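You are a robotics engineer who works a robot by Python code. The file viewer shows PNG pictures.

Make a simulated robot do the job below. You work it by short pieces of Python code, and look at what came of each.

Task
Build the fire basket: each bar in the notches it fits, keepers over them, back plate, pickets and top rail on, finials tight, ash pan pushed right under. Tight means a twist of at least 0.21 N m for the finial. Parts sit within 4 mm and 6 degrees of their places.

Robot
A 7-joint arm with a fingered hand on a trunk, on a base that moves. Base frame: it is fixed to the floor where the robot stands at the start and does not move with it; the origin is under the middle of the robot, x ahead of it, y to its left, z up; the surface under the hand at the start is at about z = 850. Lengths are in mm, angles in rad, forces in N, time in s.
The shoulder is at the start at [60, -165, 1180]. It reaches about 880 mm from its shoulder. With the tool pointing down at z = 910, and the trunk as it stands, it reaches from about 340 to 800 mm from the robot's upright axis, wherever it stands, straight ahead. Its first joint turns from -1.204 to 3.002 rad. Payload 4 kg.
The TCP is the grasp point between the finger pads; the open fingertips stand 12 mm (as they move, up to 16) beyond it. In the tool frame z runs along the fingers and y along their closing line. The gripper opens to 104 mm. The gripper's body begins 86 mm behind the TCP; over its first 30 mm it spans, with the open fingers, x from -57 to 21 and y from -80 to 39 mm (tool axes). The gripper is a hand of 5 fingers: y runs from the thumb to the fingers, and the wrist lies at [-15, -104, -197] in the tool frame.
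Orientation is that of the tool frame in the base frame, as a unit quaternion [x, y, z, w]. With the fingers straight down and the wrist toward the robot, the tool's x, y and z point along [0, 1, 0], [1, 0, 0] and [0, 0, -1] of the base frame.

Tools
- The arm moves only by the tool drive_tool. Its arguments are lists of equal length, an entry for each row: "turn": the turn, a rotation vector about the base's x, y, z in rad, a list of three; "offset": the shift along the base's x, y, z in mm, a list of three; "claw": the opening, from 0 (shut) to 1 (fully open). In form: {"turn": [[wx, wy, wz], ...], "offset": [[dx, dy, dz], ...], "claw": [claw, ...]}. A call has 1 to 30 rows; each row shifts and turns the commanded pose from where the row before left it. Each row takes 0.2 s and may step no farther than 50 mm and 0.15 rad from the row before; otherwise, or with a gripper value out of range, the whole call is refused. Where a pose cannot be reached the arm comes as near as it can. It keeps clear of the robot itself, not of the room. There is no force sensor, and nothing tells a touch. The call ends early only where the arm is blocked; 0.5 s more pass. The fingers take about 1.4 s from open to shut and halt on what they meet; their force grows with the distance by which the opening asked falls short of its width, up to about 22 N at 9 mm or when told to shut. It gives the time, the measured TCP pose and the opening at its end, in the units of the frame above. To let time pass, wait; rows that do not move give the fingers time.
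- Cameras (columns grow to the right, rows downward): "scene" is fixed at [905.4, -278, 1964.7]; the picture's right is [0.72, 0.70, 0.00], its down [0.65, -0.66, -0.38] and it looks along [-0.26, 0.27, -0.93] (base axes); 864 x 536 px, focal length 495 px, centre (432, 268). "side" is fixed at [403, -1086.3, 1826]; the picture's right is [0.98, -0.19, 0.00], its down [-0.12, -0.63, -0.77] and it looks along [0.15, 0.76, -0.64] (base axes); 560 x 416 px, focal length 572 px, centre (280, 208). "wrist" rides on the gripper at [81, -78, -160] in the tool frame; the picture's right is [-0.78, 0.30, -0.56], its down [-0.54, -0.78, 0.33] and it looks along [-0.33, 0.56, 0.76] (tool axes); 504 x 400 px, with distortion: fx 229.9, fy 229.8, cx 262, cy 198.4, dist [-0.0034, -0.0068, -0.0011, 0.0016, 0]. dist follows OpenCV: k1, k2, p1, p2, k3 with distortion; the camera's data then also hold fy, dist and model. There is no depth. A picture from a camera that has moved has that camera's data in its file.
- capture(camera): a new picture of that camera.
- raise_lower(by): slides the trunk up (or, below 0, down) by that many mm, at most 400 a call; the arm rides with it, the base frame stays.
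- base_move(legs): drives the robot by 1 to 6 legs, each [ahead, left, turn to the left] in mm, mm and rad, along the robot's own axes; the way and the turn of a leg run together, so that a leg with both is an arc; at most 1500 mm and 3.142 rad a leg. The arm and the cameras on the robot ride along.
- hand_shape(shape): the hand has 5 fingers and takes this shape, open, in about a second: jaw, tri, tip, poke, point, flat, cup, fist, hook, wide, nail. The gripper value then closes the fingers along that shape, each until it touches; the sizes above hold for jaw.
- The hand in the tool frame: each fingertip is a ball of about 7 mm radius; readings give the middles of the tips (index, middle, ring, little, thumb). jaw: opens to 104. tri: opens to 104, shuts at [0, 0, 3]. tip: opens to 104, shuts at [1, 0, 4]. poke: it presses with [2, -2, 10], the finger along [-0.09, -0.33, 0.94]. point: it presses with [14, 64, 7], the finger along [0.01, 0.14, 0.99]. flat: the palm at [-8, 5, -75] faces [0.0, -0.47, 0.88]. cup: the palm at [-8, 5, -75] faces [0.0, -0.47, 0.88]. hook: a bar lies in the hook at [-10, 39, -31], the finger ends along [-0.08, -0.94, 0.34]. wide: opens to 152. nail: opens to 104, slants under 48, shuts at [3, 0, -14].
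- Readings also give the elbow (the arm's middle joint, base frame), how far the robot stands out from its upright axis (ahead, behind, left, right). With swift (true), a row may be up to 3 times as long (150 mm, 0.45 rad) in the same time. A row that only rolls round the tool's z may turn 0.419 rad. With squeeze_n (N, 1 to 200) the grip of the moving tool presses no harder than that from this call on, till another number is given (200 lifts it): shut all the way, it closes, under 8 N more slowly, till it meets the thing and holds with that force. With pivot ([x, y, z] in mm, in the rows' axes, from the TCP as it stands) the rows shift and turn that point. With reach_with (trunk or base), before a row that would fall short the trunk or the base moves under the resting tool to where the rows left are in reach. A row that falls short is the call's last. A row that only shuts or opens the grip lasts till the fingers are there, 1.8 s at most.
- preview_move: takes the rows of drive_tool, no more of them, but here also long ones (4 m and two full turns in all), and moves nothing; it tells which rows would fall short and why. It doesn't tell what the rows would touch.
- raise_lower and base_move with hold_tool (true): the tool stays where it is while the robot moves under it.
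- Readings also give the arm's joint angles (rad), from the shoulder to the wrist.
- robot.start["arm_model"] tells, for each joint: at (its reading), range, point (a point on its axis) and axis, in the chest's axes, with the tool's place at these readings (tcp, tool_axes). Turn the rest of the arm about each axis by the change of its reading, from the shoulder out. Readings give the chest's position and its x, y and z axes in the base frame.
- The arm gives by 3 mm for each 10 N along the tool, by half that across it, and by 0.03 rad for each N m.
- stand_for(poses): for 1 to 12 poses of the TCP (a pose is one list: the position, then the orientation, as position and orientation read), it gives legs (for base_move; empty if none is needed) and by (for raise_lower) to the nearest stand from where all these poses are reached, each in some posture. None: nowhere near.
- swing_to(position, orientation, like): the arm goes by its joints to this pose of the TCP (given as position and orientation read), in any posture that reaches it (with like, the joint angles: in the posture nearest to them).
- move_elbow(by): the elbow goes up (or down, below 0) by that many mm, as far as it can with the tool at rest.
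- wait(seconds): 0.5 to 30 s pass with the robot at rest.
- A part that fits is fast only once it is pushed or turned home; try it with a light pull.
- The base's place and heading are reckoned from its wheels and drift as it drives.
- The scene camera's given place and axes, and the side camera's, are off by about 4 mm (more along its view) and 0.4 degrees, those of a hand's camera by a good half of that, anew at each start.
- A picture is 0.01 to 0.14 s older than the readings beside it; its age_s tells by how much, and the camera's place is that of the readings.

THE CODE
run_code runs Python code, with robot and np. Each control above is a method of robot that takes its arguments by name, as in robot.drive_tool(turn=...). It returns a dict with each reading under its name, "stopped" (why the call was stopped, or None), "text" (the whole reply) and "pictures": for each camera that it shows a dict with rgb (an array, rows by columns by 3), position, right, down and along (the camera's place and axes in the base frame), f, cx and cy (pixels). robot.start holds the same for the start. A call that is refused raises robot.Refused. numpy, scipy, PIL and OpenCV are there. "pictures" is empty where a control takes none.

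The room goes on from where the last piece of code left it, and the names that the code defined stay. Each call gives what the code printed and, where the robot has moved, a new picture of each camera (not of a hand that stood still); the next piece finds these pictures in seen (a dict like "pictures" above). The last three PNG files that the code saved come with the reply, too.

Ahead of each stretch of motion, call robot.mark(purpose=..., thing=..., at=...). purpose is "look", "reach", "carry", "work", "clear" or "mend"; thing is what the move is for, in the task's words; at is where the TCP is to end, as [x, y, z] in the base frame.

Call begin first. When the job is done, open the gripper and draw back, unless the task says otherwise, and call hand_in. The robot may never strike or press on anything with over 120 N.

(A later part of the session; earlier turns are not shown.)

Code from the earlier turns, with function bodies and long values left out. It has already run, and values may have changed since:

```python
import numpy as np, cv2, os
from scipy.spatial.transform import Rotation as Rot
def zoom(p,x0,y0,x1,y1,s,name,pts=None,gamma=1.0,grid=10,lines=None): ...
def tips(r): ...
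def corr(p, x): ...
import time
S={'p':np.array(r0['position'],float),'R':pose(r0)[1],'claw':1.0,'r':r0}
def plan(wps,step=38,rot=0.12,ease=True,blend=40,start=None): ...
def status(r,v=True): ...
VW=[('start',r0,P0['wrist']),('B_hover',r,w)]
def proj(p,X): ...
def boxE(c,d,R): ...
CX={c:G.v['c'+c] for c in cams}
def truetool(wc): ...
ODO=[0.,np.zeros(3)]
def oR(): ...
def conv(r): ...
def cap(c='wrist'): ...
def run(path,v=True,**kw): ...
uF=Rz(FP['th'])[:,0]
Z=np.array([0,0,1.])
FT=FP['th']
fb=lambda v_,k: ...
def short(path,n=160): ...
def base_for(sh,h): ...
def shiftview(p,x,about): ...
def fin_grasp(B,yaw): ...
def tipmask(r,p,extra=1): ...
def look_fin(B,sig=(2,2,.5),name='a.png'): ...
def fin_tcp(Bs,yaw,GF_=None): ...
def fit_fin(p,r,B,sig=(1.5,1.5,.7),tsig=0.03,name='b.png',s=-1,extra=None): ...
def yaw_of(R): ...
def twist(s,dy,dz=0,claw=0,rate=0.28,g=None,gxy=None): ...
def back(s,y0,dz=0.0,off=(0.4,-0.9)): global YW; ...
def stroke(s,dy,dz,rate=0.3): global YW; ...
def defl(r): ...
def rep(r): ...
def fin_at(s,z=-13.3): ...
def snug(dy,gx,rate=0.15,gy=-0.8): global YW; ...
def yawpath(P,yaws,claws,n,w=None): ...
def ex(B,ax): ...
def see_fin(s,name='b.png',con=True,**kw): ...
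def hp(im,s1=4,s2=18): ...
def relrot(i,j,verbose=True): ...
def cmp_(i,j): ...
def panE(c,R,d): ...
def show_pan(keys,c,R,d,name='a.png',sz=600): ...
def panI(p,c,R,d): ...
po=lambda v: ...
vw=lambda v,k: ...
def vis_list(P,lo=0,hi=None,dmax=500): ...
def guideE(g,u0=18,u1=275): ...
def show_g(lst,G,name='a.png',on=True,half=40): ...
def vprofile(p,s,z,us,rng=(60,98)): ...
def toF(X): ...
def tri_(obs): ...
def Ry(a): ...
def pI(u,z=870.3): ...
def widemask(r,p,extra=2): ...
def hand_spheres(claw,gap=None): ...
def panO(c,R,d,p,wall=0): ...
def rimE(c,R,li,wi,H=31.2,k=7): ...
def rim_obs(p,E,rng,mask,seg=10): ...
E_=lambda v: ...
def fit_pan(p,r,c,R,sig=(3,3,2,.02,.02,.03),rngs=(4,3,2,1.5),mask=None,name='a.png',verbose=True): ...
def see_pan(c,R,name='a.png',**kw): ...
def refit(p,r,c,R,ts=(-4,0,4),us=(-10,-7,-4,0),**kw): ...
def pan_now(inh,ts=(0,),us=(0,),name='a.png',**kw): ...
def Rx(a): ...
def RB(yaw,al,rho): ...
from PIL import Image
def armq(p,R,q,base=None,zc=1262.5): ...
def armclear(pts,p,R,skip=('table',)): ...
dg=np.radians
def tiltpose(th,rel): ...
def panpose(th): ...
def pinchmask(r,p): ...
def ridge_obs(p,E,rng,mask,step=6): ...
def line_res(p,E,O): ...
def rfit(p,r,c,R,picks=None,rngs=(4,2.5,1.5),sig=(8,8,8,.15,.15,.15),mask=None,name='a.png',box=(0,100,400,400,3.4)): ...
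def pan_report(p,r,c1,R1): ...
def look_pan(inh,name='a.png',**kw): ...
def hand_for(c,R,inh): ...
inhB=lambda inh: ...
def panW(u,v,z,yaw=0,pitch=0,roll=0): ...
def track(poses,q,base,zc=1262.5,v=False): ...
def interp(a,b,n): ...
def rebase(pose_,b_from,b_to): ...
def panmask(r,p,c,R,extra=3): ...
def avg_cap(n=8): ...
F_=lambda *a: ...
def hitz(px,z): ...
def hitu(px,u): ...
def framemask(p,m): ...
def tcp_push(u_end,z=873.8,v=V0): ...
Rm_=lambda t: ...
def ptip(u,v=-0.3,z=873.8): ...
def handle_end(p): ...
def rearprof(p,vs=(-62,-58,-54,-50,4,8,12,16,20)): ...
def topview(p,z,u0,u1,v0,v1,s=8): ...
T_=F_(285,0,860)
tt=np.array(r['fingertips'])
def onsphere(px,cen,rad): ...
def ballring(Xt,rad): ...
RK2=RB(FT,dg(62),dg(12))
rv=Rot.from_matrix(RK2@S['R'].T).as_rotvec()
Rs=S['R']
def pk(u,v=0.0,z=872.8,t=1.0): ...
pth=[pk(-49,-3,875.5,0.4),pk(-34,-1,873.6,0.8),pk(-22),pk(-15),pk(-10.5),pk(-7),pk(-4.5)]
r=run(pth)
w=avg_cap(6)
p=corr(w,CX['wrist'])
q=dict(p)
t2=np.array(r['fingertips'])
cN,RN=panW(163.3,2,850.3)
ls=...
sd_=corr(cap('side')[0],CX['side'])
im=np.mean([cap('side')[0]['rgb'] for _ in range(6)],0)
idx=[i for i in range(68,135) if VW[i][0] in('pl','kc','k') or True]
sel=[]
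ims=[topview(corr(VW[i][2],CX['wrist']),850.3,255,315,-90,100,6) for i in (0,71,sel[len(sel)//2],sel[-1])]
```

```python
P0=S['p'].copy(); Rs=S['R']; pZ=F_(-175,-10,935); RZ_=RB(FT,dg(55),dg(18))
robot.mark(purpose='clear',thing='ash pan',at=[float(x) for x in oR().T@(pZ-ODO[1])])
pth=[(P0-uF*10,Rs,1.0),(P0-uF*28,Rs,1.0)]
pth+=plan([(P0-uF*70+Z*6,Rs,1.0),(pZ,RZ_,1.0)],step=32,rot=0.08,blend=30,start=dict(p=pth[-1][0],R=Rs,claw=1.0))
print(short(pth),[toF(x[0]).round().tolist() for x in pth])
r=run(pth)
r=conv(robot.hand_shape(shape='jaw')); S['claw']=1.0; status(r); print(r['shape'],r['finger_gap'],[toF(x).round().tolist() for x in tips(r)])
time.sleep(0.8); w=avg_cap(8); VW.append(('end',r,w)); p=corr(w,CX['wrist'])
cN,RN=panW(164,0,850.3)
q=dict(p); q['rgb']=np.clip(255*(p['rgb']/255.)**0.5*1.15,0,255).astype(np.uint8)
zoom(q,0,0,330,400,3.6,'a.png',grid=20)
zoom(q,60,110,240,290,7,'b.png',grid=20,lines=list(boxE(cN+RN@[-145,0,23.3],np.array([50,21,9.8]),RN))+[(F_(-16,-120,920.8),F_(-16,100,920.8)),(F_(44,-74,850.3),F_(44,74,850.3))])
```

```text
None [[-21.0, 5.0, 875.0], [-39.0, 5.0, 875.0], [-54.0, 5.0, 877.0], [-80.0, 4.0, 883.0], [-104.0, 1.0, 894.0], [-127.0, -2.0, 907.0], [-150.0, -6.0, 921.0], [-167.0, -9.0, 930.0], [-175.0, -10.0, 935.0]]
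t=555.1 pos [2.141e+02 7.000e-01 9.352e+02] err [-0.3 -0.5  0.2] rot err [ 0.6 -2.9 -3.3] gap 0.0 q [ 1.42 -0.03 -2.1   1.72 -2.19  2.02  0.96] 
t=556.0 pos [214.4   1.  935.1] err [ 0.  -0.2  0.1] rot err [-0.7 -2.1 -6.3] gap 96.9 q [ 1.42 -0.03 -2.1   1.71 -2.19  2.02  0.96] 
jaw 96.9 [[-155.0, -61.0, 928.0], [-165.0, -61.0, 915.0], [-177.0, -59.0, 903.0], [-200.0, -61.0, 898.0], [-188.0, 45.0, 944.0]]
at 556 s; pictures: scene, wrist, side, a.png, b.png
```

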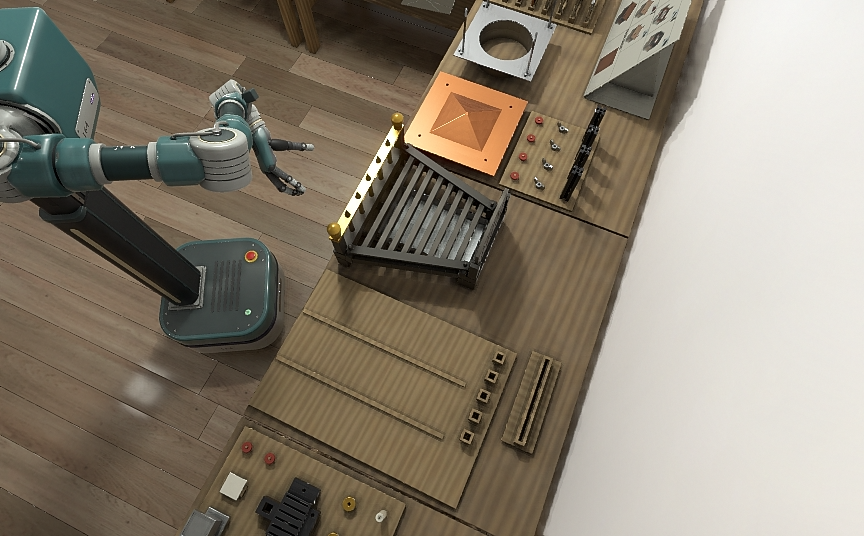

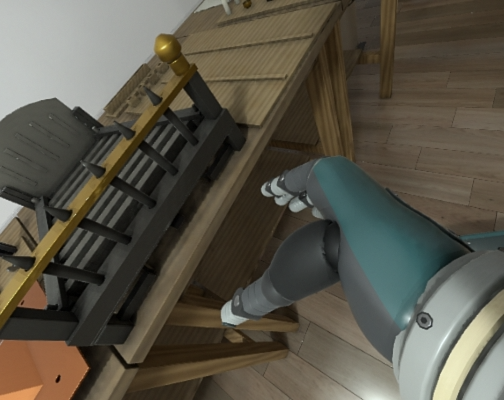

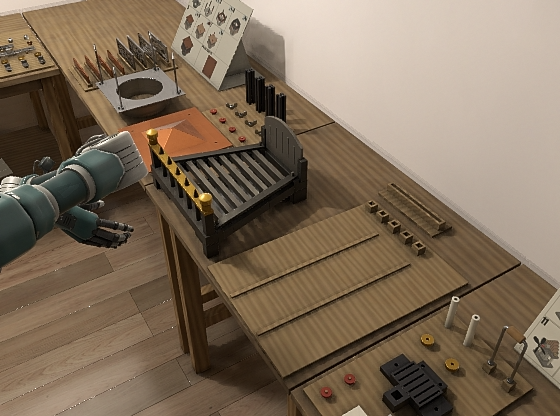

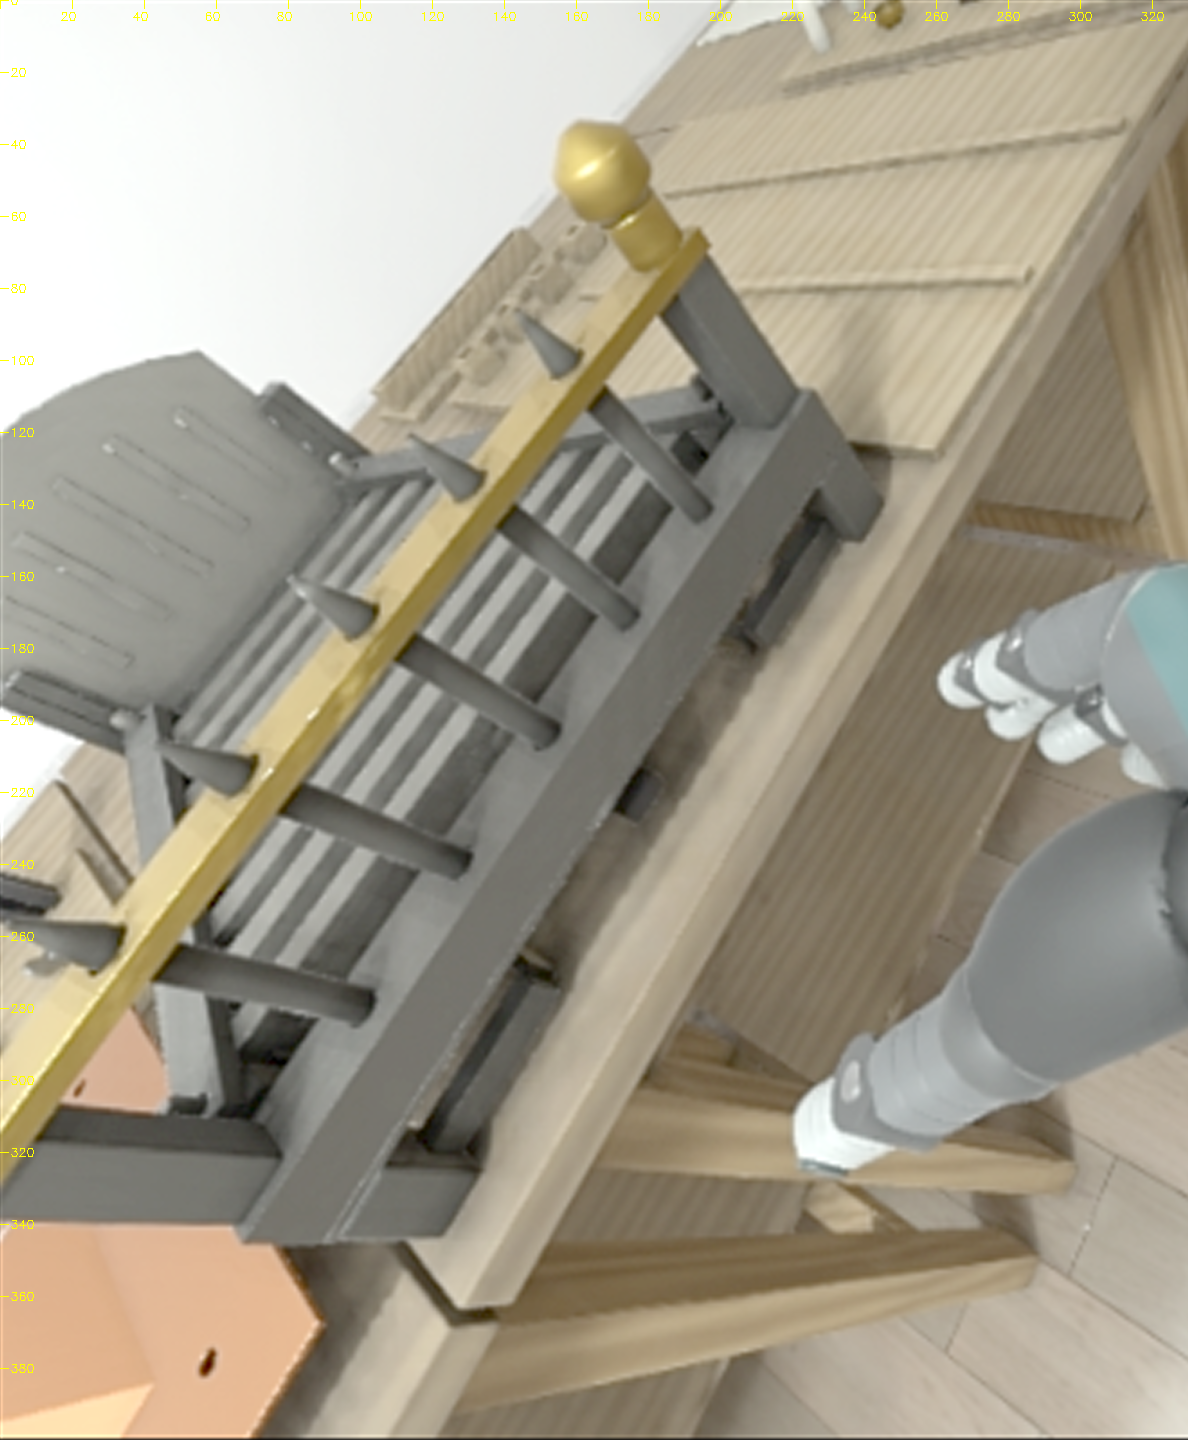

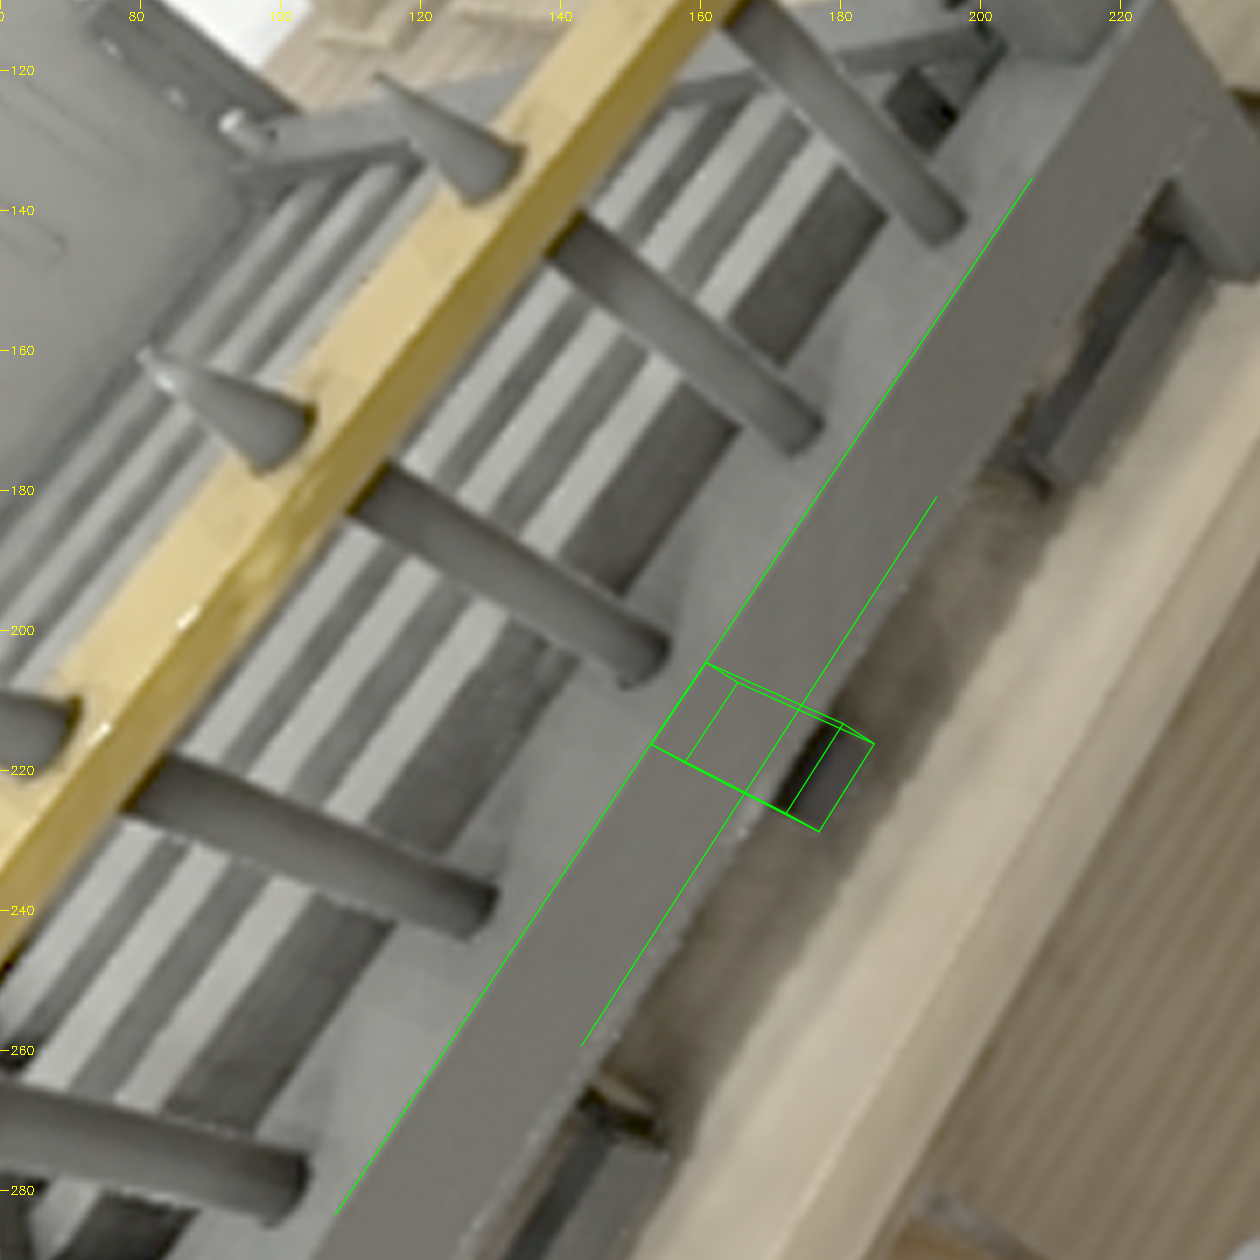

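```python
def avgc(c,n=8):
    ps=[cap(c)[0] for _ in range(n)]; o=dict(ps[0]); o['rgb']=np.mean([x['rgb'].astype(float) for x in ps],0).round().astype(np.uint8); return corr(o,CX[c])
sc=avgc('scene'); sd_=avgc('side')
zoom(sc,310,95,540,305,5.5,'a.png',gamma=0.6,grid=20)
zoom(sd_,130,100,330,270,6.5,'b.png',gamma=0.6,grid=20)
s0=robot.start['pictures']['scene']['rgb']; d0=robot.start['pictures']['side']['rgb']
def dif(a,b):
    a=cv2.GaussianBlur(a.astype(np.float32),(0,0),1); b=cv2.GaussianBlur(b.astype(np.float32),(0,0),1); b*=np.median(a)/np.median(b); return np.clip(np.abs(a-b)*4,0,255).astype(np.uint8)
D1=dif(s0,sc['rgb']); D2=dif(d0,sd_['rgb']); D2=np.pad(D2,((0,536-416),(0,0),(0,0)))
Image.fromarray(np.concatenate([D1,D2],1)).save('c.png')
```

```text
at 556 s; pictures: a.png, b.png, c.png
```

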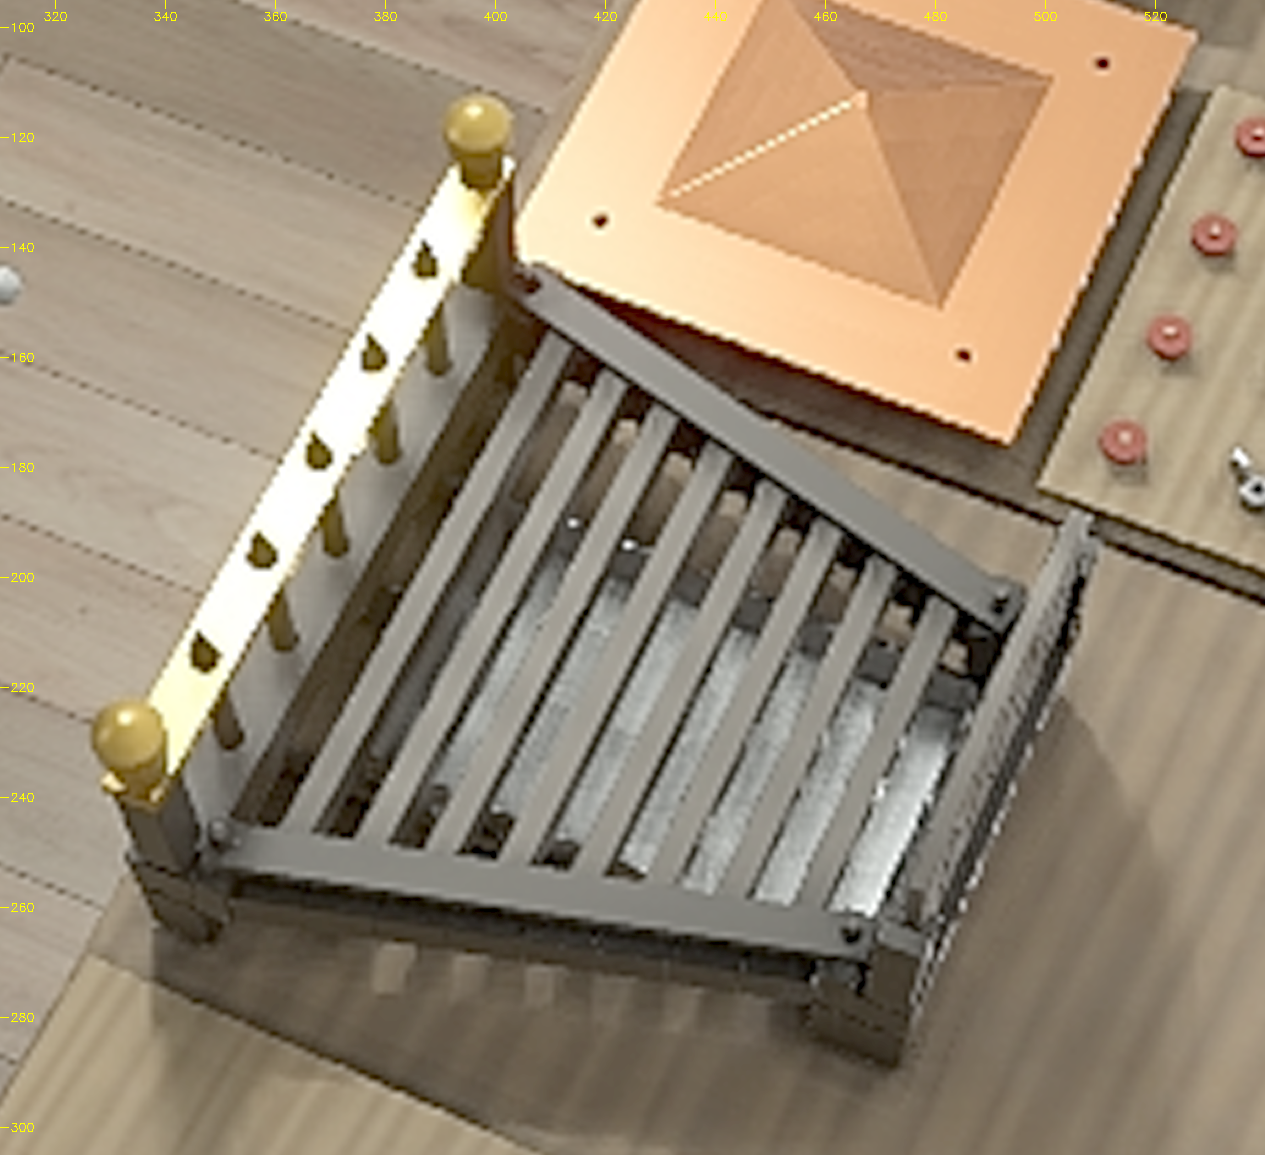

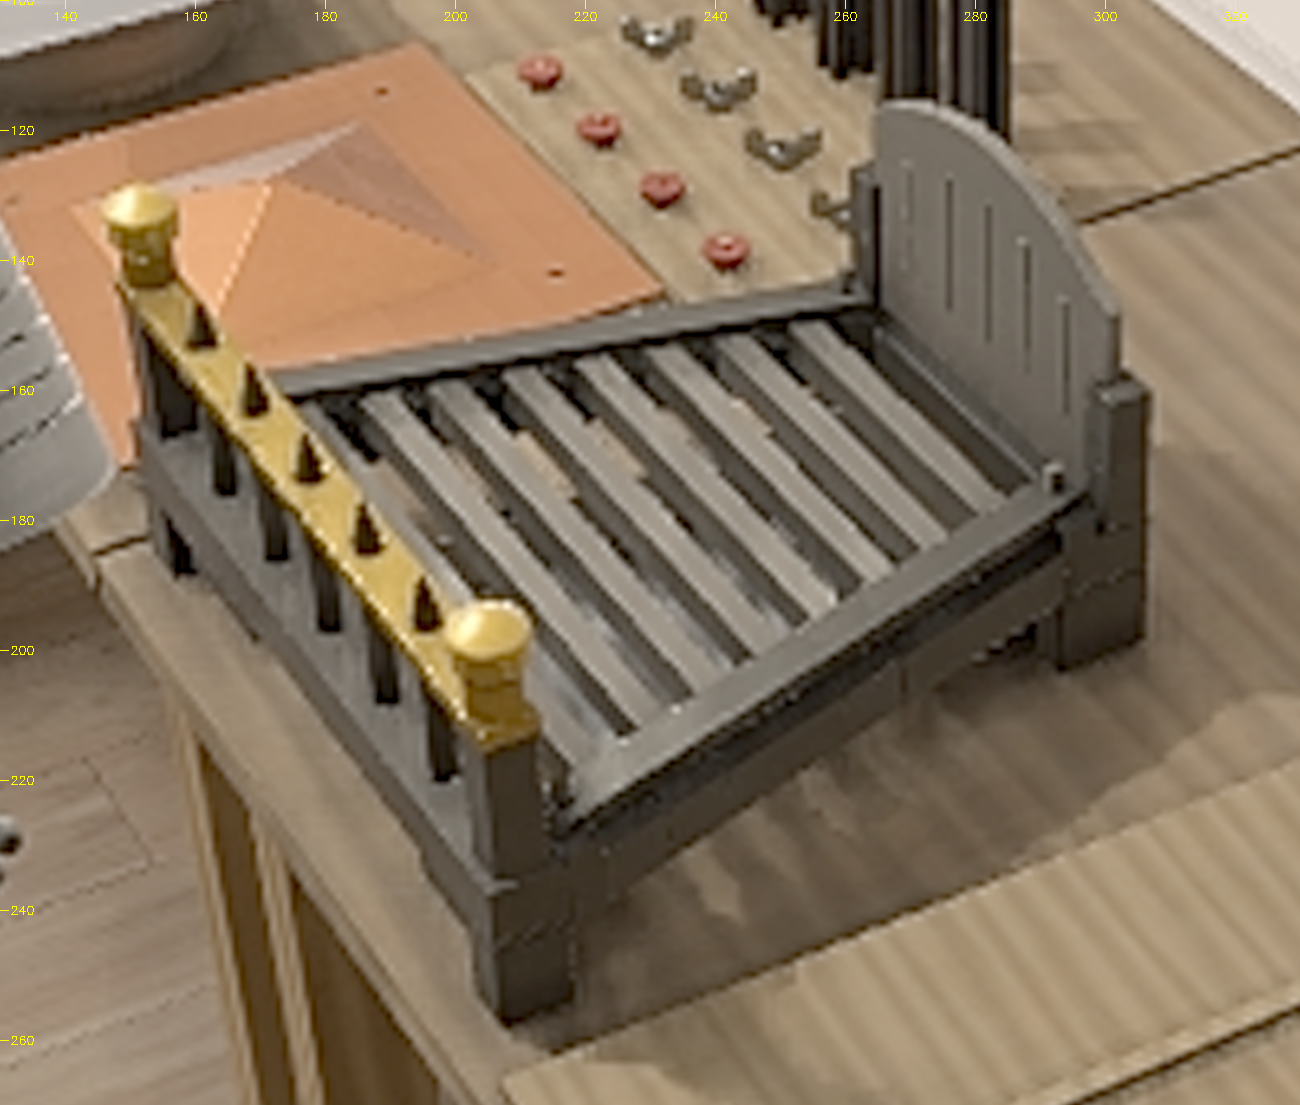

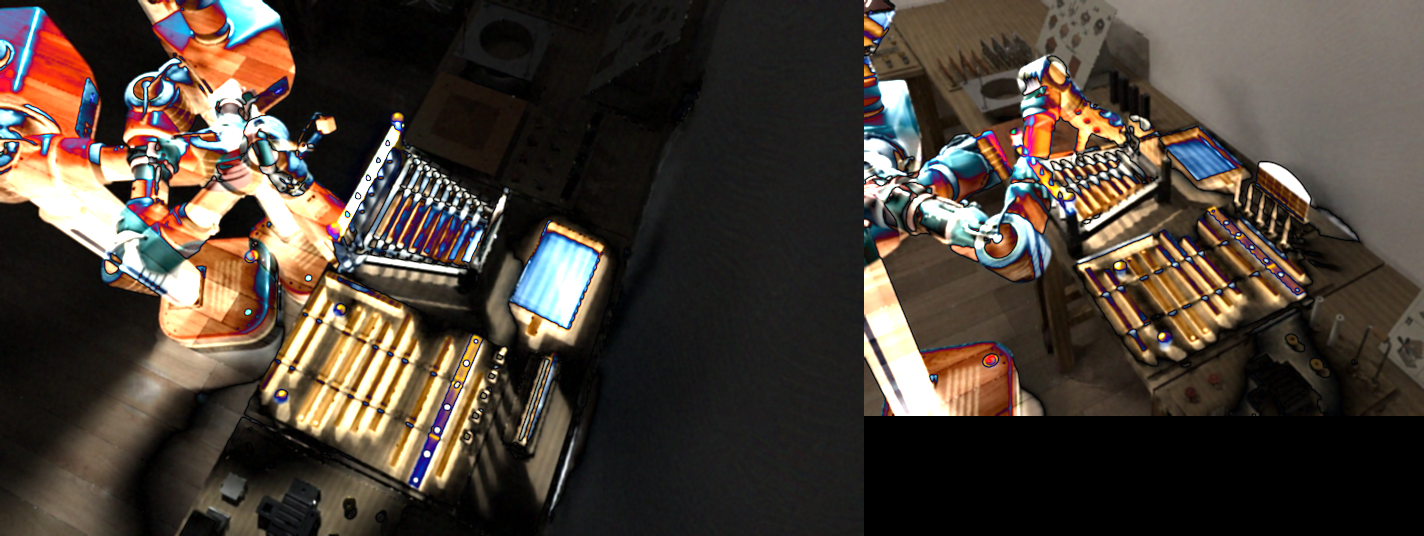

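Request:
hand_in()

```text
Handed in.
```

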